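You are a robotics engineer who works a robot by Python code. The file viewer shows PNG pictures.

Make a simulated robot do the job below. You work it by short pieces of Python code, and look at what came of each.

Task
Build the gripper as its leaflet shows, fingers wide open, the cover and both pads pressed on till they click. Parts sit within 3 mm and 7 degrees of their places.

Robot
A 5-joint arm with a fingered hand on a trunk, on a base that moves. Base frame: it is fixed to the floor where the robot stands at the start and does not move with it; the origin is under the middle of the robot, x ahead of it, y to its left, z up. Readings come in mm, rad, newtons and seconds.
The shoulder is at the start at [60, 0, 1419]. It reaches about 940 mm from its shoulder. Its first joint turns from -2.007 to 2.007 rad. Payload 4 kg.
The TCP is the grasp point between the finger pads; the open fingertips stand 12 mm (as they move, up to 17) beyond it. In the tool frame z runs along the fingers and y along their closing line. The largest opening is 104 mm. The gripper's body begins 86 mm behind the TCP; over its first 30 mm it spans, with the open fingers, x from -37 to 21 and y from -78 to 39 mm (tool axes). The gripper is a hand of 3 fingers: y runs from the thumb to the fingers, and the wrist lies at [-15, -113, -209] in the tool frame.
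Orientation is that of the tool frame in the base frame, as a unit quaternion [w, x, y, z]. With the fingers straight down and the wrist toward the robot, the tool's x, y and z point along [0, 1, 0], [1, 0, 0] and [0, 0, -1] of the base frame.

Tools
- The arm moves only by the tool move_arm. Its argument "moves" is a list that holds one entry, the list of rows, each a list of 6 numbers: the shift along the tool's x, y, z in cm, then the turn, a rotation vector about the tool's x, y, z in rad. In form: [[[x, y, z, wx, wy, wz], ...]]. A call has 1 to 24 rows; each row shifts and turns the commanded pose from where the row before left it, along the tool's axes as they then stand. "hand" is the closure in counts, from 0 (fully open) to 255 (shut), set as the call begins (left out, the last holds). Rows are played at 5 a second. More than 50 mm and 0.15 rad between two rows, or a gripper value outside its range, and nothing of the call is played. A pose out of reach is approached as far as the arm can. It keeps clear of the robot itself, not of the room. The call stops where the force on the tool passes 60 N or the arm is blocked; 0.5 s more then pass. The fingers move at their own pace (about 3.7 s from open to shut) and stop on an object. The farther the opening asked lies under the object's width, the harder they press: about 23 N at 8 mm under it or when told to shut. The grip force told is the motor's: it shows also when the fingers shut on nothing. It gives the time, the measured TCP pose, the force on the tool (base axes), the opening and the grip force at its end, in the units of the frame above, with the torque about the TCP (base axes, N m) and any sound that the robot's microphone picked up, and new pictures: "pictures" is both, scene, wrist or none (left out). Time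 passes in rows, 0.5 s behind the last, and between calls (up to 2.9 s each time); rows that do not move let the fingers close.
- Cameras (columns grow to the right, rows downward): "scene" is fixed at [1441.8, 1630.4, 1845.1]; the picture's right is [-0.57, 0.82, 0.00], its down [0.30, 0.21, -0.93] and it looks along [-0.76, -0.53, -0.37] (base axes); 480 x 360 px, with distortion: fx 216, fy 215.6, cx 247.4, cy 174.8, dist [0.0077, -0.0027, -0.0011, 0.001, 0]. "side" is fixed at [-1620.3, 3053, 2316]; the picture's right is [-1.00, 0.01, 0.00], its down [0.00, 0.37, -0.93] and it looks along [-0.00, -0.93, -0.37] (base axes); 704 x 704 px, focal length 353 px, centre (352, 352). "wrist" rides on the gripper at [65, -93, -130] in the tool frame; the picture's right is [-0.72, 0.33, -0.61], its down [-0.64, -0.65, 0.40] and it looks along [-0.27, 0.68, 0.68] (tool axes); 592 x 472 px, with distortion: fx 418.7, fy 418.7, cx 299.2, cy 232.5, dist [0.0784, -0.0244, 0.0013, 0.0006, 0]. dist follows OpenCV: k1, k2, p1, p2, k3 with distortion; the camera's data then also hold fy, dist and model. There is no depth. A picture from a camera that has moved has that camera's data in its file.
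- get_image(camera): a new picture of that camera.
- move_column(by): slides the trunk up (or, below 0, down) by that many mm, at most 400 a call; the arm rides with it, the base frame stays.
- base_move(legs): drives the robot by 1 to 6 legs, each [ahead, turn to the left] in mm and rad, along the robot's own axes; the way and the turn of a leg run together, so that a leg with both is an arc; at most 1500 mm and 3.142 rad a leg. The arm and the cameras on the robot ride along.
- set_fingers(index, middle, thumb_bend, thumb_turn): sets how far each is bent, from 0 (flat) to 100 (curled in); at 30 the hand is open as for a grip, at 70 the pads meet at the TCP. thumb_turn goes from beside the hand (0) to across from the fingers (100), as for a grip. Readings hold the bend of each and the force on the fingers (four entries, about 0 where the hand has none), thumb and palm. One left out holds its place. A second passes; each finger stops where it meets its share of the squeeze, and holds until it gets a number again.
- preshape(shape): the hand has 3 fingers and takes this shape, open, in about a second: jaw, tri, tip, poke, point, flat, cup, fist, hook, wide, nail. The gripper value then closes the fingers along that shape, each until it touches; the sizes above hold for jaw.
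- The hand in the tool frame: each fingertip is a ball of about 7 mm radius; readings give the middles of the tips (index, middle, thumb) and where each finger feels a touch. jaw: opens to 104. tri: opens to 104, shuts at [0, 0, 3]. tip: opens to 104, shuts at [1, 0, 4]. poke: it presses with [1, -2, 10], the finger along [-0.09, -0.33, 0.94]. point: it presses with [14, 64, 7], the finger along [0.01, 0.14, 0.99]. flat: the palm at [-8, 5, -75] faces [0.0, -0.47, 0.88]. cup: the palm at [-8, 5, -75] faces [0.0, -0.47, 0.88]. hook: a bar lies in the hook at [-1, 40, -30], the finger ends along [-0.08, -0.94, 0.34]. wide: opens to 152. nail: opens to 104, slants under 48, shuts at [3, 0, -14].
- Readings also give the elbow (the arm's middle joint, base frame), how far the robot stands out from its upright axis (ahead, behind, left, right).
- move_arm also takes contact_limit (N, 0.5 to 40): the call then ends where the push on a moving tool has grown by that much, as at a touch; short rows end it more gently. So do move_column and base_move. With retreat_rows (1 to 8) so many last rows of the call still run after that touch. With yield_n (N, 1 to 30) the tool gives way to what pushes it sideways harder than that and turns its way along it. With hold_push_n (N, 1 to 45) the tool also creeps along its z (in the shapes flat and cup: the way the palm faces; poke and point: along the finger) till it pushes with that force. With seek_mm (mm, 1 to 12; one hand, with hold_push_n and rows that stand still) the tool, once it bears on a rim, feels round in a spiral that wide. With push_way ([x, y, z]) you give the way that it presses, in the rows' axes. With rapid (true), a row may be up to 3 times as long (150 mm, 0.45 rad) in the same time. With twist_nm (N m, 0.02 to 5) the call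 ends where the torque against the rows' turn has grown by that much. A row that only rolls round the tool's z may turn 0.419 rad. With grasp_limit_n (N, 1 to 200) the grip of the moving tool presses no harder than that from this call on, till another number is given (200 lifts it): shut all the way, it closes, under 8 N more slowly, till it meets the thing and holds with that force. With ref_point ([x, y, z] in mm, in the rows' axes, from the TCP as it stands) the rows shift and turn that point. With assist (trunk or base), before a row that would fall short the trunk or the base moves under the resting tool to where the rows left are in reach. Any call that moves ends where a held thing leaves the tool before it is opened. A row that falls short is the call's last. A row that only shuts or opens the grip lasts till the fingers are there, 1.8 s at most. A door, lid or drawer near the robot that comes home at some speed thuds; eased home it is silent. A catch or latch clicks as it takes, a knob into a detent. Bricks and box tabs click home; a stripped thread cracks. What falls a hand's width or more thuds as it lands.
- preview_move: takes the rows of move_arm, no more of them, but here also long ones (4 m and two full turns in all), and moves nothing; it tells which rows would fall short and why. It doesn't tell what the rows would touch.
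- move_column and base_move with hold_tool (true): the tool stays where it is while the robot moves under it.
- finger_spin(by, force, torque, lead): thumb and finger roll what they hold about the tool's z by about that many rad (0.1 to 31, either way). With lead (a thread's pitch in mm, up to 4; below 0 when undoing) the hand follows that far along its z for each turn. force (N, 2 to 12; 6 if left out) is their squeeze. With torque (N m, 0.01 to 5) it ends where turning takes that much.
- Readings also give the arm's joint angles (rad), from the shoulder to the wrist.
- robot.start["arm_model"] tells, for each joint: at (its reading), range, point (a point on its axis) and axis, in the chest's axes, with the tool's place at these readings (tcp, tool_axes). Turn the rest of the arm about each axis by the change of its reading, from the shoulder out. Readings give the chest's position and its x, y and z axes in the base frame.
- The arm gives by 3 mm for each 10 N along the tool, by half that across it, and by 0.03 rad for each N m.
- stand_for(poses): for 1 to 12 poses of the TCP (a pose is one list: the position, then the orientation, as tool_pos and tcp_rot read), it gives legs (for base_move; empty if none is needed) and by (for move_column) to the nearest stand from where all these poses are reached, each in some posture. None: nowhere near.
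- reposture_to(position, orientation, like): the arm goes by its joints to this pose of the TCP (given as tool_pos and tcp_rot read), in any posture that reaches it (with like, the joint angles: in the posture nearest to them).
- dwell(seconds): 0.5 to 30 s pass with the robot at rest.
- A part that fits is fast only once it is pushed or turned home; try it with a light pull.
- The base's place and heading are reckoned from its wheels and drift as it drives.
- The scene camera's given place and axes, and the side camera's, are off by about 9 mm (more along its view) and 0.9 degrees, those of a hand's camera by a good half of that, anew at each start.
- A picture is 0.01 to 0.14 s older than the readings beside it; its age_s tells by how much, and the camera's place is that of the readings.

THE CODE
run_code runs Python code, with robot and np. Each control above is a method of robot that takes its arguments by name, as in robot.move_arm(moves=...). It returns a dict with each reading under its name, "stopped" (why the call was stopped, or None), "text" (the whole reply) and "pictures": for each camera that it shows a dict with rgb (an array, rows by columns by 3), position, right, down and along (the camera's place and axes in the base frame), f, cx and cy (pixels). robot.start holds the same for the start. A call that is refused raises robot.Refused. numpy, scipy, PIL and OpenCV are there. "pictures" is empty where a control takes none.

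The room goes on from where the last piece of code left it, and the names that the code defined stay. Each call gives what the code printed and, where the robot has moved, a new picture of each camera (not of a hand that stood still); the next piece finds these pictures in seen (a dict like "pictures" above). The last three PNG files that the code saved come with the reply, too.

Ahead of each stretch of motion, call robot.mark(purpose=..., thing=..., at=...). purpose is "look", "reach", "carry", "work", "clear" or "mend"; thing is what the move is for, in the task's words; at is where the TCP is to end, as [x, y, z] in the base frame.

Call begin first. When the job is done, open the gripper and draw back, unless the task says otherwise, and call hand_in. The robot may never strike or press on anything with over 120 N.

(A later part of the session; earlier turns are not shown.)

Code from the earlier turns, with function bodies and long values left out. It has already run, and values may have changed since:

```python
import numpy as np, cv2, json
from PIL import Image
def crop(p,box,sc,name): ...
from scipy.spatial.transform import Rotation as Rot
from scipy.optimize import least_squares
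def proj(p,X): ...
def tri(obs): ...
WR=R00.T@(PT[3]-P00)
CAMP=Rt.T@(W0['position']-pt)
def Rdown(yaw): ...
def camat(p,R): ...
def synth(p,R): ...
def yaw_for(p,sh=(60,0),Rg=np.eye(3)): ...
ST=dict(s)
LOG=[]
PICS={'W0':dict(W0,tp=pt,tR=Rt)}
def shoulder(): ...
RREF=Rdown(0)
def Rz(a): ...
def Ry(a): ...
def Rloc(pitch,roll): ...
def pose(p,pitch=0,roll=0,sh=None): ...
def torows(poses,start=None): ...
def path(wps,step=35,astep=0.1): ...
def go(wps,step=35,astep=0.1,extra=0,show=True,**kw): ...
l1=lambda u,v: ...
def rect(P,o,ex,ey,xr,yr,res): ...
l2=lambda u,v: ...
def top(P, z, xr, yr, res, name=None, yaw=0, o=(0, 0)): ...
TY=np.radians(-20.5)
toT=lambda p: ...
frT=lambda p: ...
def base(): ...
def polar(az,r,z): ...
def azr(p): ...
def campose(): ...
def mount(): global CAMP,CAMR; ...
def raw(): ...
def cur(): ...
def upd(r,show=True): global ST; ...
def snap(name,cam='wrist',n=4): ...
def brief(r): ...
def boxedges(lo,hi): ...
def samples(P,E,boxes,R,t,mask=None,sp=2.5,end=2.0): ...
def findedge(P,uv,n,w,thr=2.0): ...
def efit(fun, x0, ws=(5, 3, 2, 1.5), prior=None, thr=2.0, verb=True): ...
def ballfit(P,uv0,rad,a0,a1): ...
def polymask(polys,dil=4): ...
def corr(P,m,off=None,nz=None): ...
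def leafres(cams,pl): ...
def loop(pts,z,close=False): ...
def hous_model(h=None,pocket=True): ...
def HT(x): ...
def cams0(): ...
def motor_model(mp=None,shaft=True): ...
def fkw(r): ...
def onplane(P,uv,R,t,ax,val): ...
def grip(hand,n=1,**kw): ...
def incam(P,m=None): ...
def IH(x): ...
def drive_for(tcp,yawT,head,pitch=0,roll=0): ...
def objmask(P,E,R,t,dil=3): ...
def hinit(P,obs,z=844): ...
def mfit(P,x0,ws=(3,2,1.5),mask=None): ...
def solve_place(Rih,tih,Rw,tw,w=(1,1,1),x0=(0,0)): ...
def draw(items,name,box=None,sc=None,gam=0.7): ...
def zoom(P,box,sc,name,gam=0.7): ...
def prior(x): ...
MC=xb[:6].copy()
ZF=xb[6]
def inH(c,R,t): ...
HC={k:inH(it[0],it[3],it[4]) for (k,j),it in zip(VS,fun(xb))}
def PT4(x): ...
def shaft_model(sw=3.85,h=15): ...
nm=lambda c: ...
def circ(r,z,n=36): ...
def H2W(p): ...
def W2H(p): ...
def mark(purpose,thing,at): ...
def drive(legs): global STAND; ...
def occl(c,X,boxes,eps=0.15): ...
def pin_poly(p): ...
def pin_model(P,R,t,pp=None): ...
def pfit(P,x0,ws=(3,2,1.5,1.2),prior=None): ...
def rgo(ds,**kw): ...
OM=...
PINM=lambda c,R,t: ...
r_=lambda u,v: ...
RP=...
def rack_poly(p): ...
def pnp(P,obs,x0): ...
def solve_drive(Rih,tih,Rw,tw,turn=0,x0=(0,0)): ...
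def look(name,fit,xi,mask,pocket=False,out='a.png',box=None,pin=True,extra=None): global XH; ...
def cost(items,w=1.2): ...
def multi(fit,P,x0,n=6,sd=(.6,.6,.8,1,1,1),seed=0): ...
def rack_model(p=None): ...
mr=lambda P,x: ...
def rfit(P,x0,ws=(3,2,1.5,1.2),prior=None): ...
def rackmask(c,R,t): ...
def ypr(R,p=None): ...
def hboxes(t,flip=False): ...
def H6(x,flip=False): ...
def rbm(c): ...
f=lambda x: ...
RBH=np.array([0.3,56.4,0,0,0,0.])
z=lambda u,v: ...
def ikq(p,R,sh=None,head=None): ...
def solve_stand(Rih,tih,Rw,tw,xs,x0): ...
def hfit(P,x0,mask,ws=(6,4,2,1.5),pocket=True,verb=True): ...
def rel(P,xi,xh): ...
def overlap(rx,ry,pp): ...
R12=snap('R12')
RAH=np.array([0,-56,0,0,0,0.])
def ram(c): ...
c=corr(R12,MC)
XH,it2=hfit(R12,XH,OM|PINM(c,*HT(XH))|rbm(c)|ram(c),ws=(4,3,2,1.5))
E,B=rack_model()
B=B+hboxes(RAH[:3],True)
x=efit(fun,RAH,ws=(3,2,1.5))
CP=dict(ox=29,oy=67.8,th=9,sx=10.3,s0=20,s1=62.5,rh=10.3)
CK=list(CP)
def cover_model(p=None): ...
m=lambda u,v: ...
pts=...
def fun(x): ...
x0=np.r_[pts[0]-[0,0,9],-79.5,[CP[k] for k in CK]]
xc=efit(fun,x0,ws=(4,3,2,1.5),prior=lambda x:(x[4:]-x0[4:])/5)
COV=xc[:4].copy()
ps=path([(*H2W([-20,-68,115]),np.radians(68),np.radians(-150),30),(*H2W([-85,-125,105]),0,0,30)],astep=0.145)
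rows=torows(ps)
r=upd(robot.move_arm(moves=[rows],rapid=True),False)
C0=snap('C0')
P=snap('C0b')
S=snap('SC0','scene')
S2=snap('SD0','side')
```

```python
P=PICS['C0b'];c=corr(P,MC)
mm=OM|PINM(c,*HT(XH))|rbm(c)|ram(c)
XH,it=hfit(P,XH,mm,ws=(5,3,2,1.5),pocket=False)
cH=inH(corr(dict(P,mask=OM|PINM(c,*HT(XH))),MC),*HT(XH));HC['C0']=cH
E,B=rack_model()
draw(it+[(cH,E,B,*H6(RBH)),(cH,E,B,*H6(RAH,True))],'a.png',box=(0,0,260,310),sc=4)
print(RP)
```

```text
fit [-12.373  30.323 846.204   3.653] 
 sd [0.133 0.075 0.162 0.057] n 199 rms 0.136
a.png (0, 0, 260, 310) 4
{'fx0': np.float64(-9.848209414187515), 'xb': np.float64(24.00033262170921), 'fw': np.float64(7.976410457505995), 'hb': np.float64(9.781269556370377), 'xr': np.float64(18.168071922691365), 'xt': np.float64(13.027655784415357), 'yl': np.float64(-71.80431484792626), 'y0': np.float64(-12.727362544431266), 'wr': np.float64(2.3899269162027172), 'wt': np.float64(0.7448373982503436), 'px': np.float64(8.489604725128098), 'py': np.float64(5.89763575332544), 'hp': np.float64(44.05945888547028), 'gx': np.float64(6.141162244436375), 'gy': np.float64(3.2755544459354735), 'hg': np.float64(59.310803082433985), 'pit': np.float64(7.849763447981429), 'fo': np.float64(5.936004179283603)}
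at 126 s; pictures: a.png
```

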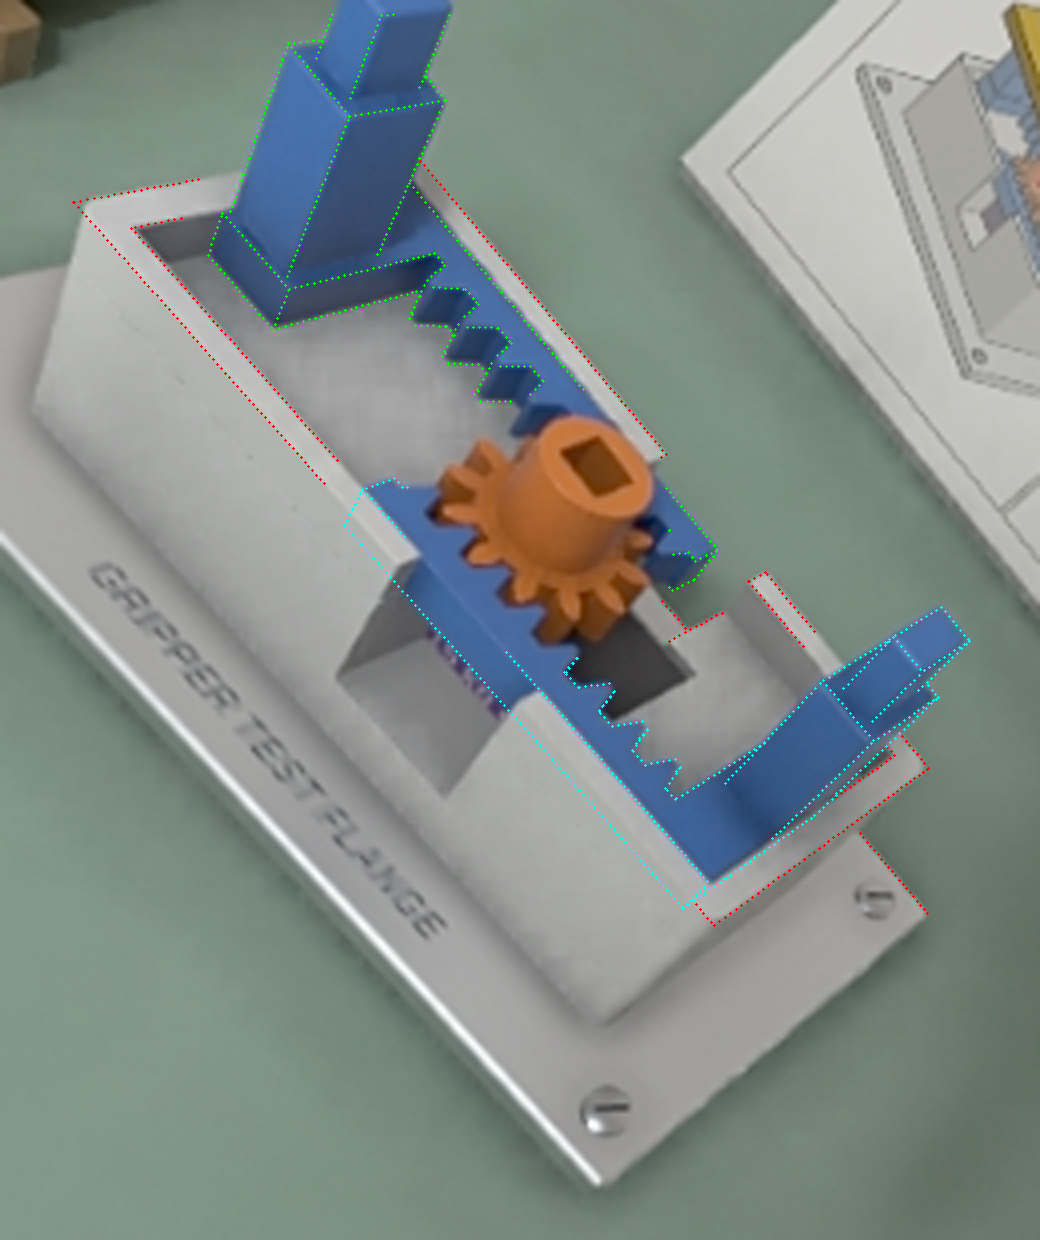

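```python
E,B=rack_model()
for nm_,x0,fl in (('B',RBH,False),('A',RAH,True)):
    hb=hboxes(np.array(x0[:3]),fl)
    fun=lambda x:[(cH,E,B+hb,*H6([x[0],x[1],x[2],0,0,x[3]],fl))]
    print(nm_);x=efit(fun,[x0[0],x0[1],0,0],ws=(2,1.5))
print(list(HC.keys()))
Ec,Bc=cover_model()
for k,c in HC.items():
    uv=proj(c,[COV[:3]])[0];d=(COV[:3]-c['position'])@c['along']
    print(k,uv.round(),round(d), c['position'].round())
```

```text
B
fit [ 1.004 56.717 -0.501 -0.118] 
 sd [0.289 0.203 0.347 0.137] n 219 rms 0.255
A
fit [ -0.082 -55.801  -0.134   0.054] 
 sd [0.355 0.084 0.406 0.165] n 144 rms 0.233
['L1', 'L2', 'N1', 'N2', 'N4', 'N7', 'N8', 'W0', 'P5', 'P6', 'P7', 'P8', 'Q1', 'Q6', 'Q7', 'Q8', 'Q9', 'R1', 'R7', 'R8', 'R9', 'R10', 'R12', 'C0']
L1 [-192.    9.] 300 [-119. -105.  317.]
L2 [68. 79.] 347 [-163.  -23.  268.]
N1 [ 63. 107.] 279 [-135.   62.  221.]
N2 [-42.  44.] 204 [-97.  45. 165.]
N4 [-47.  32.] 195 [-95.  45. 155.]
N7 [-36. -39.] 172 [-95.  45. 119.]
N8 [-58.  53.] 247 [-122.   25.  220.]
W0 [-372. -131.] 282 [-403. -178.  185.]
P5 [-267.  -34.] 197 [-106.  -19.  211.]
P6 [-7. 72.] 214 [-101.   58.  171.]
P7 [-7. 60.] 209 [-101.   57.  163.]
P8 [-1. 44.] 201 [-101.   57.  152.]
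Q1 [138.  15.] 318 [-230.   50.  193.]
Q6 [116. 153.] 245 [-115.  101.  175.]
Q7 [133. 147.] 246 [-116.  103.  172.]
Q8 [133. 147.] 243 [-115.  104.  170.]
Q9 [135. 142.] 237 [-112.  104.  163.]
R1 [107. 178.] 267 [-114.  103.  207.]
R7 [464. 827.] 209 [105. -88. 210.]
R8 [499. 829.] 194 [108. -83. 185.]
R9 [493. 840.] 191 [109. -84. 179.]
R10 [503. 848.] 188 [107. -87. 175.]
R12 [431. 798.] 220 [105. -85. 221.]
C0 [  7. -47.] 321 [-188.  -83.  237.]
at 126 s; pictures: none, as the robot has not moved
```

```python
Image.fromarray(PICS['R1']['rgb']).resize((1184,944),Image.BICUBIC).save('a.png')
Image.fromarray(PICS['Q6']['rgb']).resize((1184,944),Image.BICUBIC).save('b.png')
for ro in (40,45,48,50,52,55):
    pi=least_squares(lambda x:[Rloc(x[0],np.radians(ro))[2,1]],[0.]).x[0];L=Rloc(pi,np.radians(ro))
    de=-np.degrees(np.arctan2(L[1,1],L[0,1]));phi=np.degrees(np.arccos(-L[2,2]))
    out=[]
    for tcp,yw,xs in((np.array([48.66,167.94,-26]),-79.1,-452),(np.array([0,0,14.]),0,-497)):
        az=np.radians(yw+de);R=Rz(az)@L;w=tcp+R@WR
        s_=(w[0]-xs)/np.cos(az);out.append((round(np.degrees(az),1),round(w[1]-s_*np.sin(az)),round(s_),w.round(),(tcp+R@CAMP).round()))
    print(ro,round(np.degrees(pi),1),round(de,1),round(phi,1),out)
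print([ (l['t'],l.get('shape'),l.get('grip_width'),l.get('fingertips')) for l in LOG if l.get('shape')=='tip'][:8])
```

```text
40 -7.5 30.9 26.8 [(np.float64(-48.2), 677, 560, array([-79., 259., 154.]), array([ 31., 259., 120.])), (np.float64(30.9), -337, 447, array([-113., -108.,  194.]), array([-93.,   0., 160.]))]
45 -9.8 34.4 31.0 [(np.float64(-44.7), 613, 507, array([-91., 257., 145.]), array([ 20., 257., 119.])), (np.float64(34.4), -383, 465, array([-113., -121.,  185.]), array([-93., -11., 159.]))]
48 -11.4 36.4 33.8 [(np.float64(-42.7), 580, 480, array([-99., 255., 140.]), array([ 14., 256., 119.])), (np.float64(36.4), -412, 477, array([-113., -129.,  180.]), array([-93., -18., 159.]))]
50 -12.5 37.7 35.6 [(np.float64(-41.4), 560, 463, array([-105.,  254.,  135.]), array([  9., 255., 118.])), (np.float64(37.7), -431, 485, array([-113., -134.,  175.]), array([-93., -22., 158.]))]
52 -13.8 39.0 37.6 [(np.float64(-40.1), 541, 447, array([-110.,  253.,  130.]), array([  4., 254., 117.])), (np.float64(39.0), -450, 494, array([-113., -140.,  170.]), array([-93., -27., 157.]))]
55 -15.7 40.9 40.7 [(np.float64(-38.2), 515, 425, array([-118.,  251.,  123.]), array([ -3., 253., 115.])), (np.float64(40.9), -480, 507, array([-113., -148.,  163.]), array([-93., -35., 155.]))]
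[(20.4, 'tip', 98.4, [[0.0, 58.2, 1.3], [-8.7, -3.7, -45.1], [0.2, -58.6, 1.7]]), (26.6, 'tip', 46.6, [[0.0, 30.4, 3.6], [-9.5, -4.6, -46.5], [-0.1, -32.6, 2.7]]), (28.5, 'tip', 46.6, [[0.0, 30.4, 3.6], [-9.5, -4.6, -46.5], [-0.1, -32.6, 2.7]]), (29.6, 'tip', 46.6, [[0.0, 30.4, 3.6], [-9.5, -4.6, -46.5], [-0.1, -32.6, 2.7]]), (31.7, 'tip', 11.7, [[4.9, 10.4, 4.6], [-9.0, -2.4, -54.6], [-1.6, -17.0, 2.0]]), (32.6, 'tip', 12.4, [[0.9, 11.6, 5.0], [-9.4, -2.1, -59.4], [5.1, -18.4, 2.9]]), (33.6, 'tip', 12.0, [[0.9, 11.6, 5.0], [-9.4, -2.1, -59.4], [3.1, -17.6, 3.4]]), (36.3, 'tip', 12.6, [[1.2, 10.8, 4.1], [-9.4, -2.1, -59.4], [0.5, -18.3, 3.0]])]
at 126 s; pictures: a.png, b.png
```

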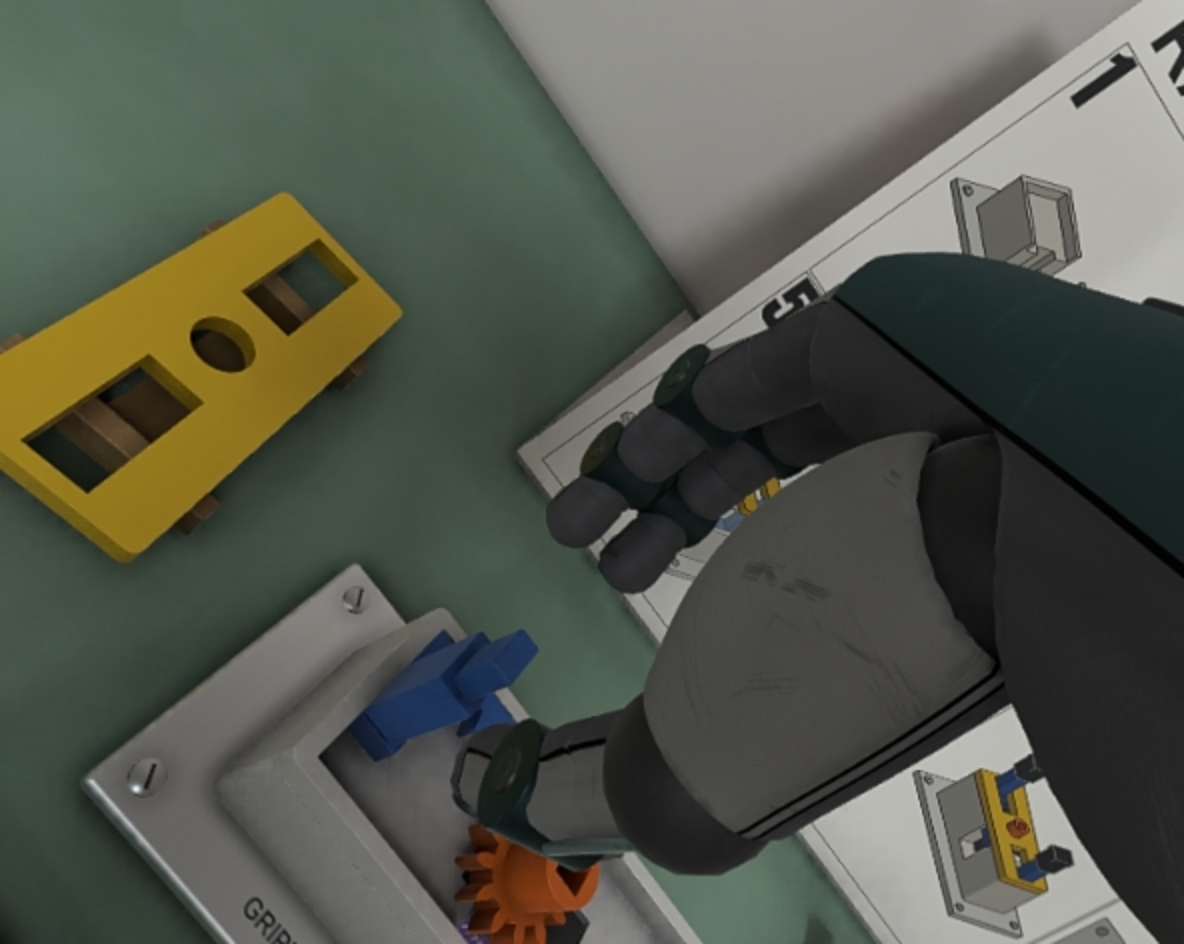

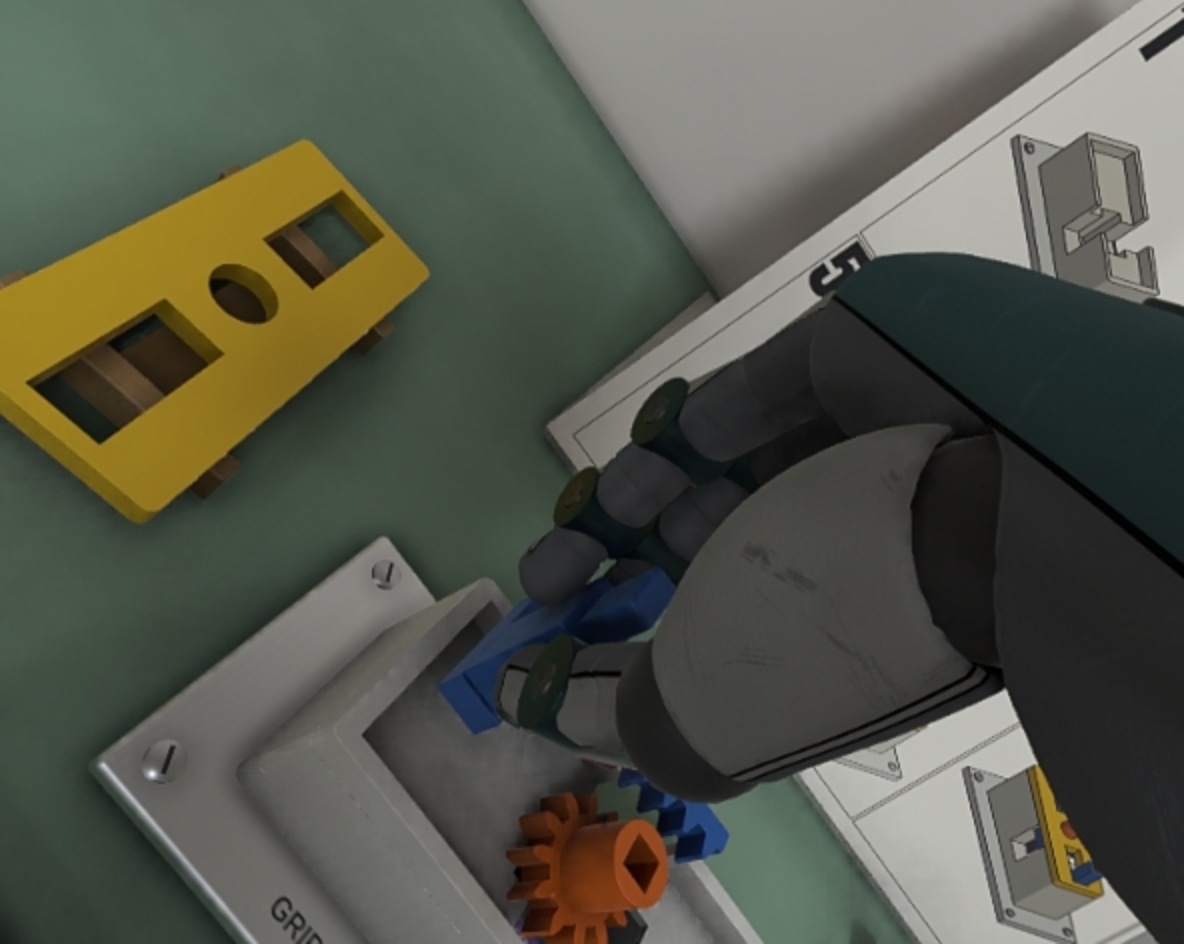

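```python
def simlegs(legs,b=None):
    if b is None: b=np.r_[W2H([*base()[:2],0])[:2],base()[2]-TY-np.radians(XH[3])]
    b=np.array(b,float);tr=[b.copy()]
    for d,t in legs:
        for i in range(20):
            b[2]+=t/40;b[:2]+=d/20*np.array([np.cos(b[2]),np.sin(b[2])]);b[2]+=t/40;tr.append(b.copy())
    return np.array(tr)
def levelpitch(ro): return least_squares(lambda x:[Rloc(x[0],ro)[2,1]],[0.]).x[0]
legs=[[610,0.16],[195,-0.49]]
tr=simlegs(legs);print(tr[[0,10,20,25,30,40]]*[1,1,57.3])
b=tr[-1];shH=np.r_[b[:2]+60*np.array([np.cos(b[2]),np.sin(b[2])]),266]
ro=np.radians(50);pi=levelpitch(ro)
for tcp in ([48.7,168,-26],[0,200,95],[20,185,95],[-10,180,95],[-10,160,95]):
    tcp=np.array(tcp,float);R=pose(tcp,pi,ro,sh=shH);c=camat(tcp,R);Rc,tc=PT4(COV)
    d=tcp[:2]-shH[:2]
    print(tcp,np.degrees(np.arctan2(R[1,1],R[0,1])),'q',np.degrees(ikq(tcp,R,shH,b[2])[:4]),'r',np.linalg.norm(d),np.degrees(np.arctan2(d[1],d[0])-b[2]))
    print(proj(c,np.array([[0,0,8],[29,68,8],[-29,68,8],[-29,-68,8],[29,-68,8]])@Rc.T+tc).round().tolist(),proj(c,[[0,0,10],[0,68,10],[0,-68,10]]).round().tolist())
print(robot.start['arm_model'])
```

```text
[[-507.232 -283.512   86.067]
 [-498.465   21.281   90.651]
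 [-514.085  325.8     95.235]
 [-515.546  374.499   88.216]
 [-511.046  423.012   81.197]
 [-484.518  516.583   67.158]]
[ 48.7 168.  -26. ] -79.34053293649148 q [108.774  59.252  89.655 -18.443] r 650.4888553126669 -105.53355320843433
[[295.0, 311.0], [179.0, 217.0], [97.0, 315.0], [469.0, 454.0], [474.0, 309.0]] [[528.0, 104.0], [503.0, 165.0], [545.0, 62.0]]
[  0. 200.  95.] -80.15646643621066 q [109.59   36.612 106.141 -12.288] r 592.4668922401704 -106.03178360861375
[[243.0, 347.0], [175.0, 286.0], [128.0, 353.0], [328.0, 425.0], [349.0, 343.0]] [[402.0, 203.0], [372.0, 253.0], [426.0, 164.0]]
[ 20. 185.  95.] -79.9310088124052 q [109.364  39.303 100.906  -9.744] r 617.4521509623503 -105.95046732733732
[[256.0, 380.0], [183.0, 312.0], [135.0, 387.0], [348.0, 469.0], [368.0, 375.0]] [[420.0, 222.0], [391.0, 278.0], [443.0, 179.0]]
[-10. 180.  95.] -82.22054813776829 q [111.654  37.161 105.074 -11.77 ] r 597.6350110476618 -108.12667098628599
[[210.0, 366.0], [139.0, 303.0], [87.0, 377.0], [298.0, 446.0], [321.0, 357.0]] [[375.0, 209.0], [344.0, 262.0], [400.0, 167.0]]
[-10. 160.  95.] -83.55996684780705 q [112.993  38.592 102.29  -10.417] r 610.9358645309716 -109.54297107907955
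[[190.0, 395.0], [115.0, 327.0], [57.0, 412.0], [282.0, 482.0], [308.0, 381.0]] [[363.0, 222.0], [330.0, 280.0], [387.0, 177.0]]
{'at': [0.56444, 1.68669, 0.0, 2.326, 0.0, -2.0101, 0.05219], 'range': [[-1.95477, 1.95477], [-0.31416, 2.70526], [0.0, 0.0], [0.03491, 2.56563], [0.0, 0.0], [-2.00713, 2.00713], [-3.00197, 3.00197]], 'point': [[60.0, 0.0, -99.9], [60.0, 0.0, 0.1], [145.4, -54.1, -11.7], [341.1, -178.0, -76.3], [288.1, -144.5, -178.0], [132.2, -45.8, -333.3], [186.0, -79.8, -362.6]], 'axis': [[0.0, 0.0, -1.0], [0.535, 0.8449, 0.0], [0.0, 0.0, 0.0], [0.535, 0.8449, 0.0], [0.0, 0.0, 0.0], [0.535, 0.8449, 0.0], [0.7673, -0.4858, -0.4186]], 'slides': [False, False, False, False, False, False, False], 'tcp': [309.7, -138.1, -463.1], 'tool_axes': [[0.5527, 0.832, 0.0474], [0.7215, -0.5062, 0.4724], [0.4171, -0.2269, -0.8801]]}
at 126 s; pictures: none, as the robot has not moved
```

```python
mark('reach','cover',H2W([48.7,168,-23]))
r=upd(robot.preshape(shape='tip'),False);brief(r)
ro=np.radians(50);pi=levelpitch(ro)
tp=polar(base()[2]-np.radians(104.3),590,H2W([0,0,95])[2])
r=go([(*tp,pi,ro)],step=45,astep=0.13,show=False,hand=50)
if not r['stopped']:
    drive([[610,0.16],[195,-0.52]])
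    P=snap('C1');Image.fromarray(P['rgb']).resize((1184,944),Image.BICUBIC).save('a.png')
```

```text
t 127.1 pos [545.101 -39.582 952.028] T [ -87.815 -101.781  952.028] ypr(T) [14.737 -0.046 -1.089] F [0.0, 0.0, -0.6] Tq [-0.01, 0.0, -0.02] w 95.7 g 0.2 tips [[-0.2, 56.8, 2.7], [-9.0, -3.3, -42.8], [-0.3, -59.0, 2.5]] ff [0.0, 0.0, 0.0, 0.1, 0.1, 0.0] stop None
t 129.8 pos [ 602.639 -348.552  935.82 ] T [  74.282 -371.035  935.82 ] ypr(T) [-18.058 -12.556  49.788] F [0.5, 0.5, 0.6] Tq [0.0, 0.0, -0.01] w 80.4 g 0.0 tips [[-0.3, 49.3, 3.5], [-9.0, -4.1, -46.8], [-0.6, -48.6, 3.0]] ff [0.1, 0.0, 0.0, 0.0, 0.1, 0.0] stop None
t 135.1 pos [722.67  251.24  935.241] T [-23.339 232.81  935.241] ypr(T) [-38.541 -12.563  49.959] F [-0.3, 0.5, 0.5] Tq [0.01, -0.01, -0.01] w 80.4 g 0.1 tips [[-0.3, 49.3, 3.5], [-9.0, -4.1, -46.8], [-0.6, -48.6, 3.0]] ff [0.1, 0.0, 0.0, 0.0, 0.0, 0.0] stop None
base H [-481.831  513.142] 65.60613258275474 shoulder H [-458.442  569.159  265.214]
at 135 s; pictures: scene, wrist, side, a.png
```

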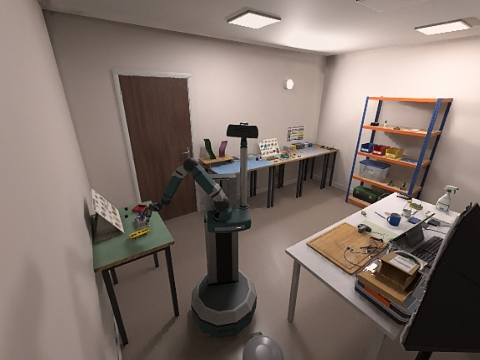

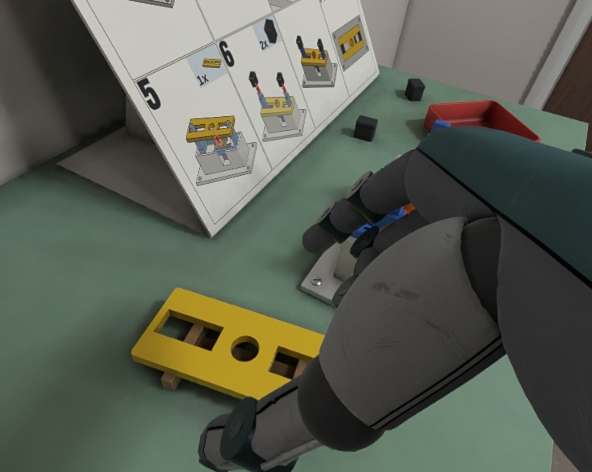

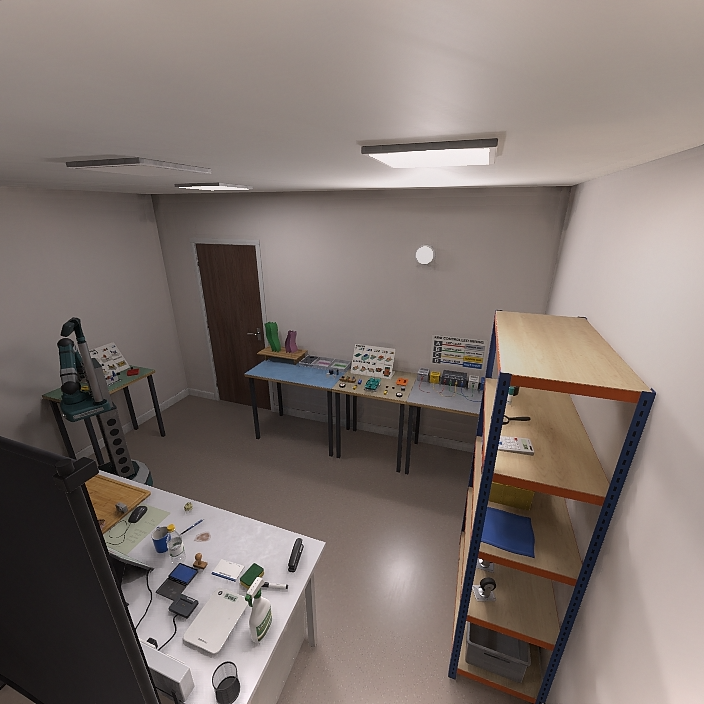

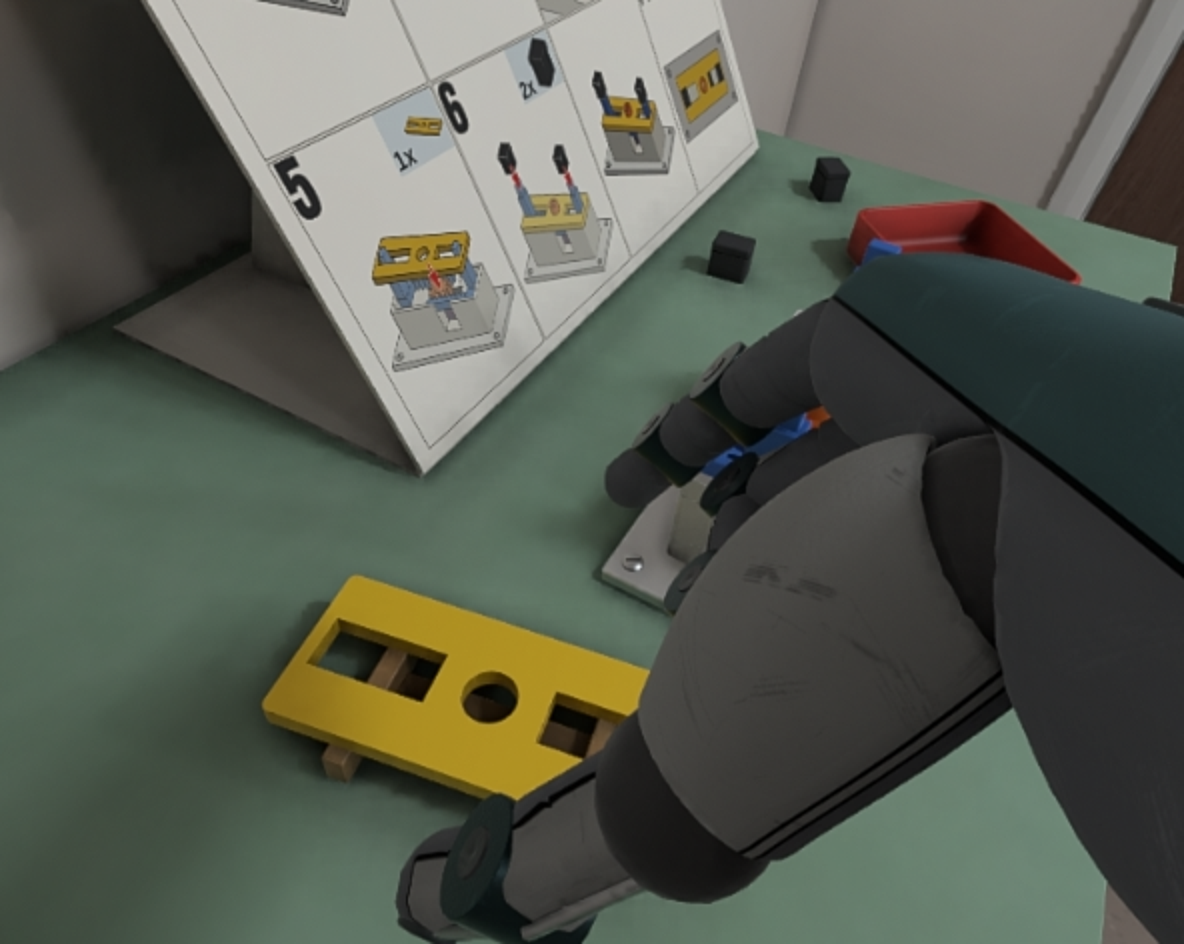

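```python
P=PICS['C1']
CM=polymask([np.array([(604,480),(640,410),(720,340),(835,295),(880,253),(1000,255),(1184,300),(1184,944),(400,944),(395,870),(430,828),(500,793),(520,797),(595,755),(640,700),(665,610),(660,520),(620,510)])/2],3)
Rc,tc=PT4(COV)
obs=[(Rc@np.array(X)+tc,np.array(uv)/2) for X,uv in [((9.7,62.8,7.8),(340,620)),((-9.7,62.8,7.8),(307,663)),((9.7,20,7.8),(447,654)),((-9.7,20,7.8),(421,700)),((9.7,-20,7.8),(555,692)),((-9.7,-20,7.8),(536,741))]]
x0=hinit(P,obs,z=ZF);print(x0,XH)
c=corr(dict(P,mask=CM),MC);Ec,Bc=cover_model()
def covW(x):
    Rh,th=HT(x);return Rh@Rc,th+Rh@tc
fun=lambda x:[(c,Ec,Bc,*covW(x))]
x1=efit(fun,x0,ws=(3,2,1.5));draw(fun(x1),'a.png')
```

```text
[-1.53  -1.498 -0.519 -0.372  0.658  0.088  0.702  1.147  0.807 -0.502 -0.114  0.58 ]
[-16.093  32.466 844.868   3.925] [-12.373  30.323 846.204   3.653]
fit [-14.931  32.029 843.729   4.006] 
 sd [0.189 0.098 0.206 0.044] n 342 rms 0.084
a.png (116, 272, 335, 412) 5
at 135 s; pictures: a.png
```

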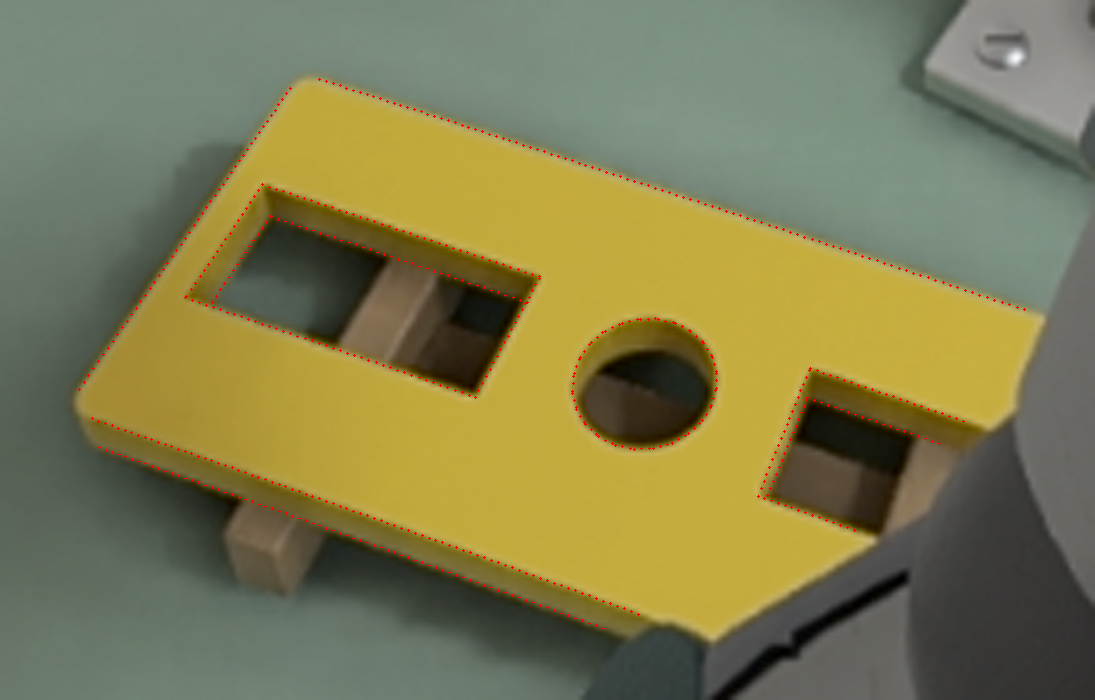

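```python
XH=x1;HC['C1']=inH(c,*HT(XH))
Rw,tw=covW(XH)
def solve_pinch(Rw,tw,pt,x0,mid=np.array([-.2,0,3.2]),dr=np.array([0.003,1,0.009])):
    def f(x):
        R=pose(x[:3],x[3],x[4]);d=Rw.T@R@dr
        return np.r_[x[:3]+R@mid-(tw+Rw@np.array(pt,float)),d[1:]*100]
    return least_squares(f,np.r_[tw,x0],x_scale=[1,1,1,.01,.01]).x
xg=solve_pinch(Rw,tw,(0,1.5,4.2),(pi,ro));print(xg,np.degrees(xg[3:]),W2H(xg[:3]),np.degrees(ikq(xg[:3],pose(xg[:3],*xg[3:]))[:4]))
wps=[(*(xg[:3]+[0,0,35]),*xg[3:],30),(*(xg[:3]+[0,0,10]),*xg[3:],14),(*xg[:3],*xg[3:],6)]
print(robot.preview_move(moves=[torows(path(wps))])['text'])
r=go(wps,show=False)
P=snap('C2');Image.fromarray(P['rgb']).resize((1184,944),Image.BICUBIC).save('a.png')
```

```text
[754.374 207.487 820.77   -0.222   0.867] [-12.742  49.66 ] [ 48.46  167.926 -22.959] [107.286  58.395  91.609 -19.742]
every row is in reach
fingertips at the last pose, as now bent (base frame): [[752.0, 158.0, 819.0], [721.0, 215.0, 855.0], [762.0, 256.0, 819.0]]
t 137.5 pos [754.062 207.329 821.274] T [ 21.442 202.673 821.274] ypr(T) [-37.87  -12.495  50.08 ] F [-0.3, 0.4, 0.7] Tq [0.01, 0.0, 0.02] w 80.4 g 0.1 tips [[-0.3, 49.3, 3.5], [-9.0, -4.1, -46.8], [-0.6, -48.6, 3.0]] ff [0.0, 0.0, 0.0, 0.0, 0.0, 0.1] stop None
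at 138 s; pictures: scene, wrist, side, a.png
```

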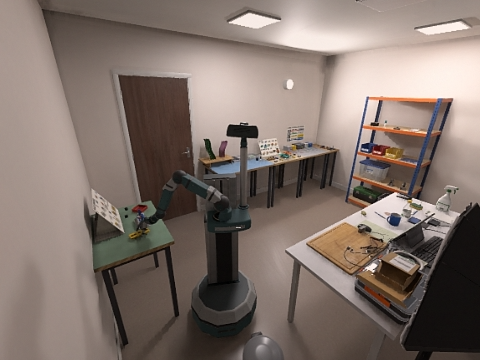

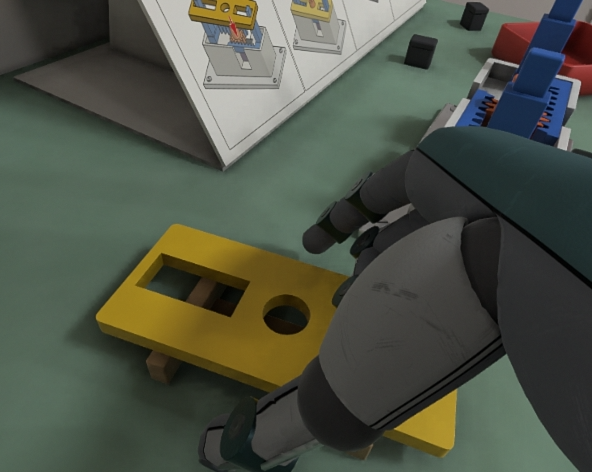

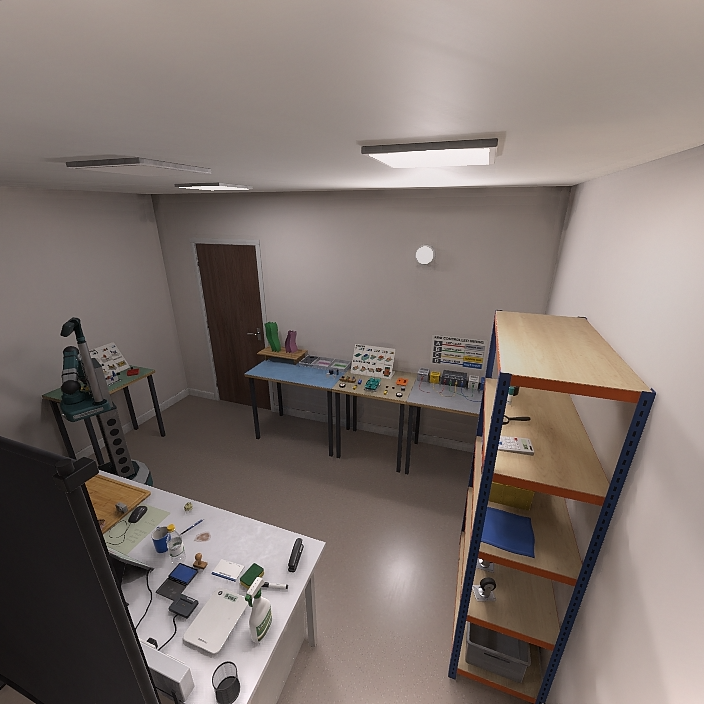

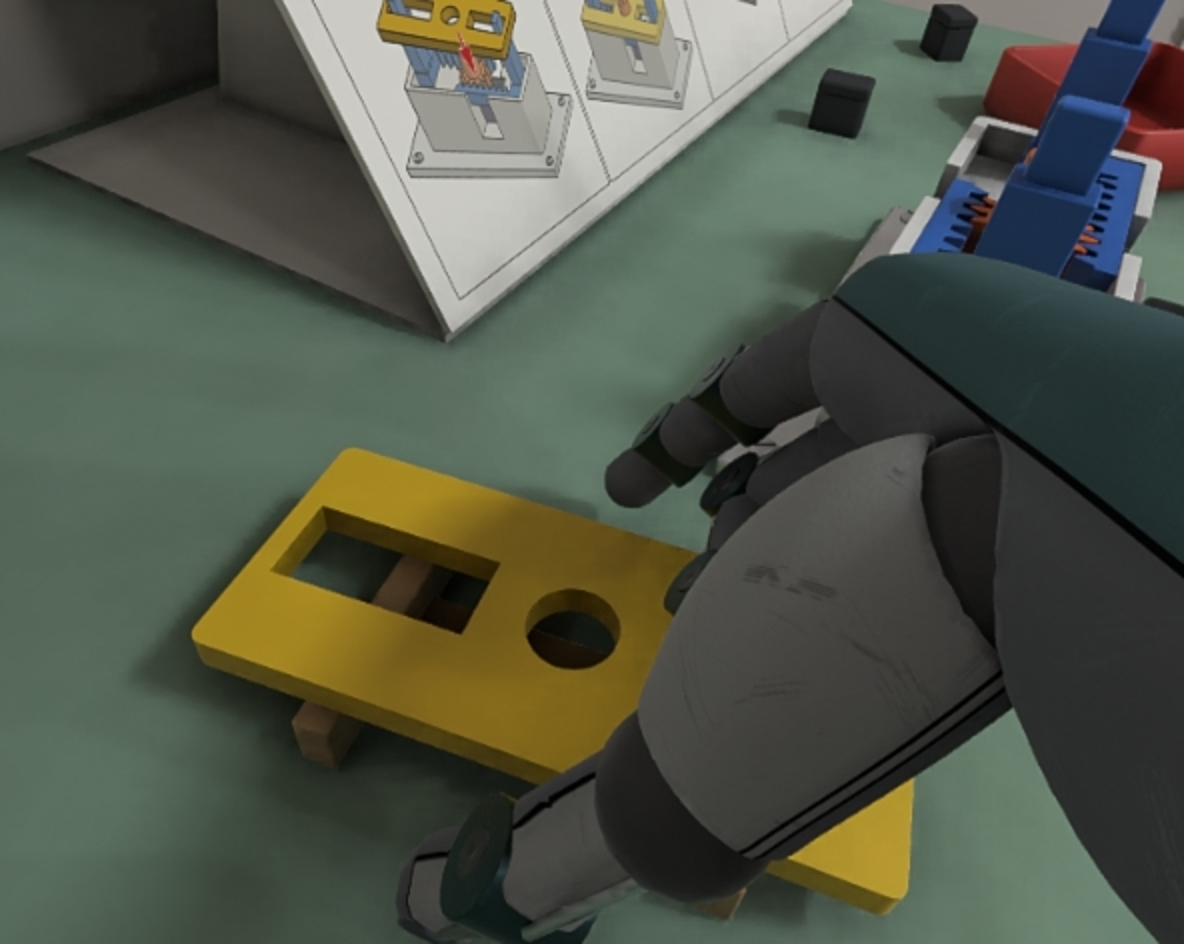

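```python
P=PICS['C2']
CM2=polymask([np.array([(604,480),(640,410),(720,340),(835,295),(880,253),(1000,255),(1184,300),(1184,944),(1100,860),(1010,700),(760,865),(715,902),(650,895),(590,944),(400,944),(395,870),(430,828),(500,793),(520,797),(595,755),(640,700),(665,610),(660,520),(620,510)])/2],3)
def toIH(P,Rw,tw):
    return np.r_[P['tR'].T@(tw-P['tp']),np.degrees(Rot.from_matrix(RREF@P['tR'].T@Rw).as_rotvec())]
def cfit(P,xi,mask=None,ws=(4,3,2,1.5)):
    c=incam(dict(P,mask=CMK if mask is None else mask));fun=lambda x:[(c,Ec,Bc,*IH(x))]
    x=efit(fun,xi,ws=ws);return x,fun(x),objmask(c,Ec,*IH(x))
CMK=CM2
xi0=toIH(P,*covW(XH));print(xi0)
xi,it,mk=cfit(P,xi0);draw(it,'a.png')
Ri,ti=IH(xi)
print('tips in cover',(P['tips']-ti)@Ri,(np.array([[0,36,3.6],[-.3,-36,2.8]])-ti)@Ri)
c=corr(dict(P,mask=CM2),MC);fun=lambda x:[(c,Ec,Bc,*covW(x))];x2=efit(fun,XH,ws=(3,2,1.5));Ri,ti=IH(toIH(P,*covW(x2)));print((np.array([[0,36,3.6],[-.3,-36,2.8]])-ti)@Ri)
print(proj(incam(P),P['tips'])*2)
```

```text
[ -3.929  -0.155   6.318 -35.668   0.105   0.56 ]
fit [ -4.251   1.04    5.978 -35.655   0.424   0.569] 
 sd [0.047 0.043 0.064 0.092 0.062 0.049] n 494 rms 0.099
a.png (81, 208, 471, 471) 3
tips in cover [[ 48.26    1.21    4.506]
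 [ -5.697 -34.561  40.094]
 [-49.64    1.804   4.353]] [[ 34.964   1.665   4.548]
 [-37.041   1.786   4.739]]
fit [-14.682  30.587 843.73    4.119] 
 sd [0.064 0.029 0.053 0.018] n 494 rms 0.139
[[ 34.877   1.625   4.454]
 [-37.125   1.756   5.017]]
[[632.966 479.12 ]
 [770.885 607.504]
 [456.505 877.354]]
at 138 s; pictures: a.png
```

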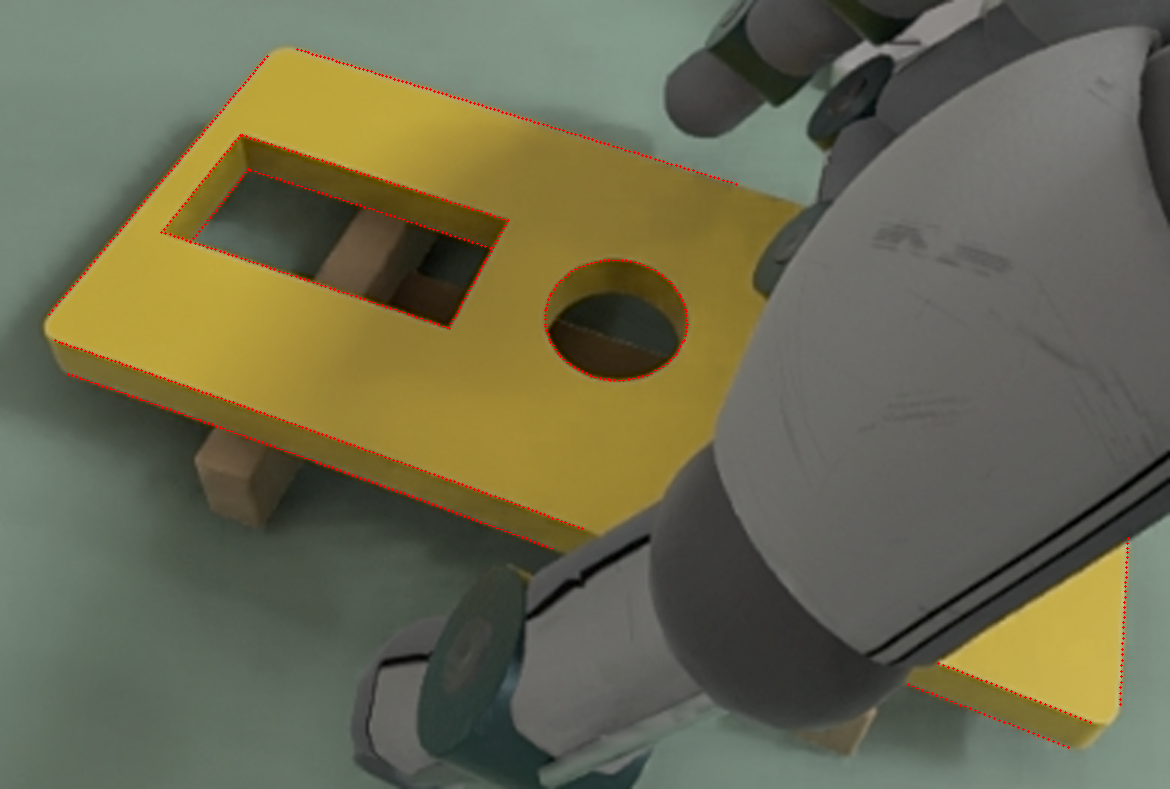

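```python
XH=x2;HC['C2']=inH(c,*HT(XH));XI2=xi.copy()
d=Rc@np.array([0.8,-0.3,-0.8])
r=rgo([tuple(d)],extra=5,hand=135,grasp_limit_n=7)
P=snap('C3');Image.fromarray(P['rgb']).resize((1184,944),Image.BICUBIC).save('a.png')
```

```text
mean force: [0.17, -0.07, 0.02]
   touch: [[0.9, 27.8, 4.0], -, [-0.6, -30.0, 2.7]]
t 139.2 pos [753.683 208.087 820.944] T [ 20.822 203.25  820.944] ypr(T) [-38.067 -12.536  50.067] F [1.0, 0.0, -0.5] Tq [0.0, 0.02, -0.03] w 52.9 g 7.1 tips [[-1.0, 32.9, 4.1], [-9.2, -3.4, -54.0], [0.6, -35.9, 2.3]] ff [6.6, 0.0, 0.0, 0.1, 6.6, 0.0] stop None
at 139 s; pictures: scene, wrist, side, a.png
```

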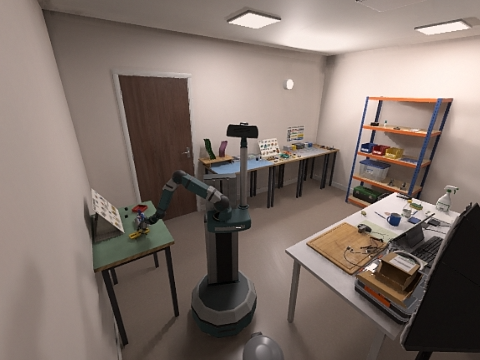

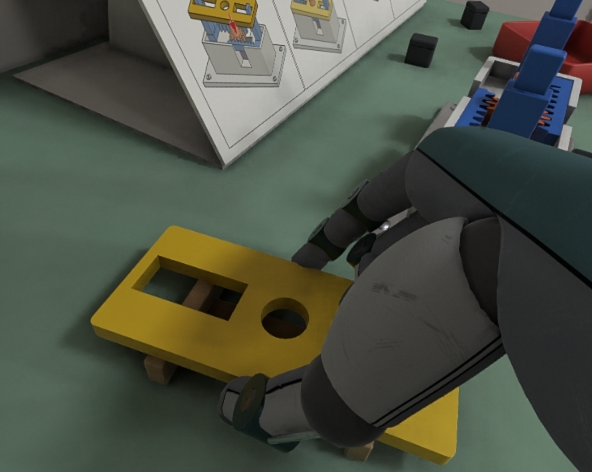

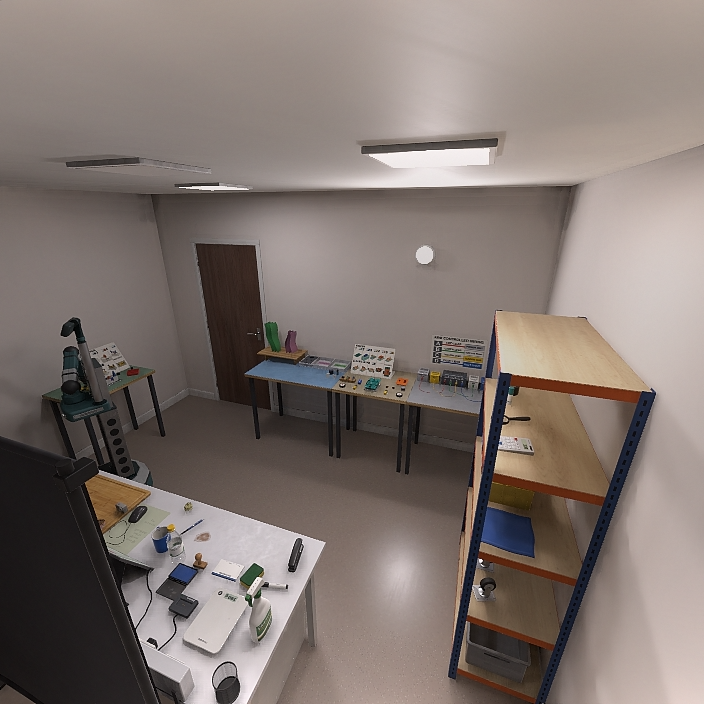

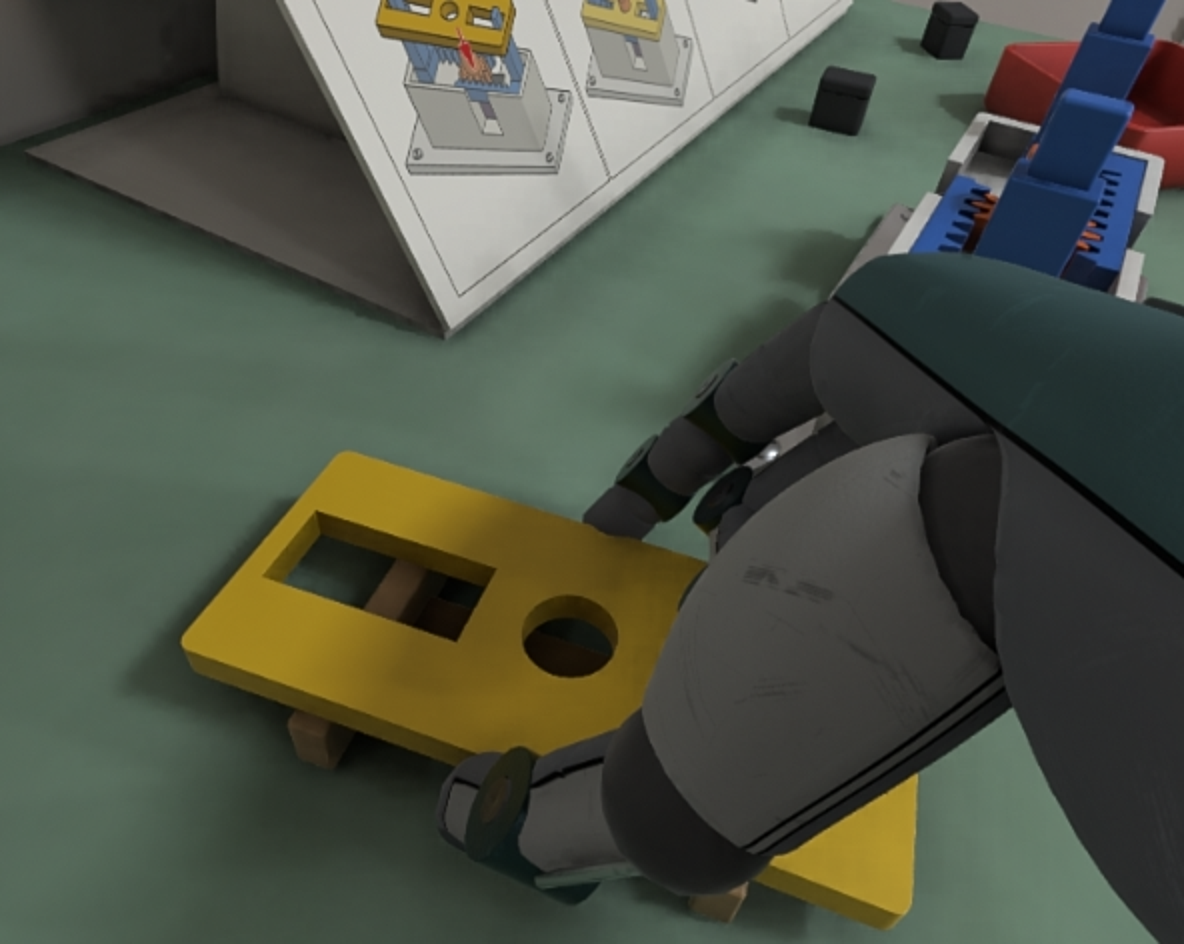

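```python
P=PICS['C3']
CMK=polymask([np.array([(580,520),(620,465),(720,360),(835,295),(880,253),(1000,255),(1184,300),(1184,944),(1100,860),(1010,700),(760,865),(715,897),(640,878),(585,906),(440,840),(436,790),(465,755),(520,745),(545,753),(615,725),(645,700),(678,600),(705,560),(692,515),(640,542),(610,538)])/2],3)
xi,it,mk=cfit(P,xi);draw(it,'a.png');XI3=xi.copy()
Ri,ti=IH(xi)
print('tips in cover',(P['tips']-ti)@Ri,(np.array([[0.9, 27.8, 4.0],[-0.6, -30.0, 2.7]])-ti)@Ri)
Rh,th=HT(XH);print(np.degrees(Rot.from_matrix(Rc.T@Rh.T@P['tR']@Ri).as_rotvec()),W2H(P['tp']+P['tR']@ti))
```

```text
fit [ -3.703  -1.671   4.711 -35.644   0.596   0.475] 
 sd [0.045 0.039 0.057 0.087 0.064 0.045] n 472 rms 0.102
a.png (76, 210, 473, 472) 3
tips in cover [[ 34.573   1.464   2.322]
 [ -2.473 -38.658  44.493]
 [-34.236   2.465   4.219]] [[ 29.481   3.005   3.473]
 [-28.337   1.659   3.237]]
[ 0.045  0.446 -0.233] [ 47.266 171.271 -28.771]
at 139 s; pictures: a.png
```

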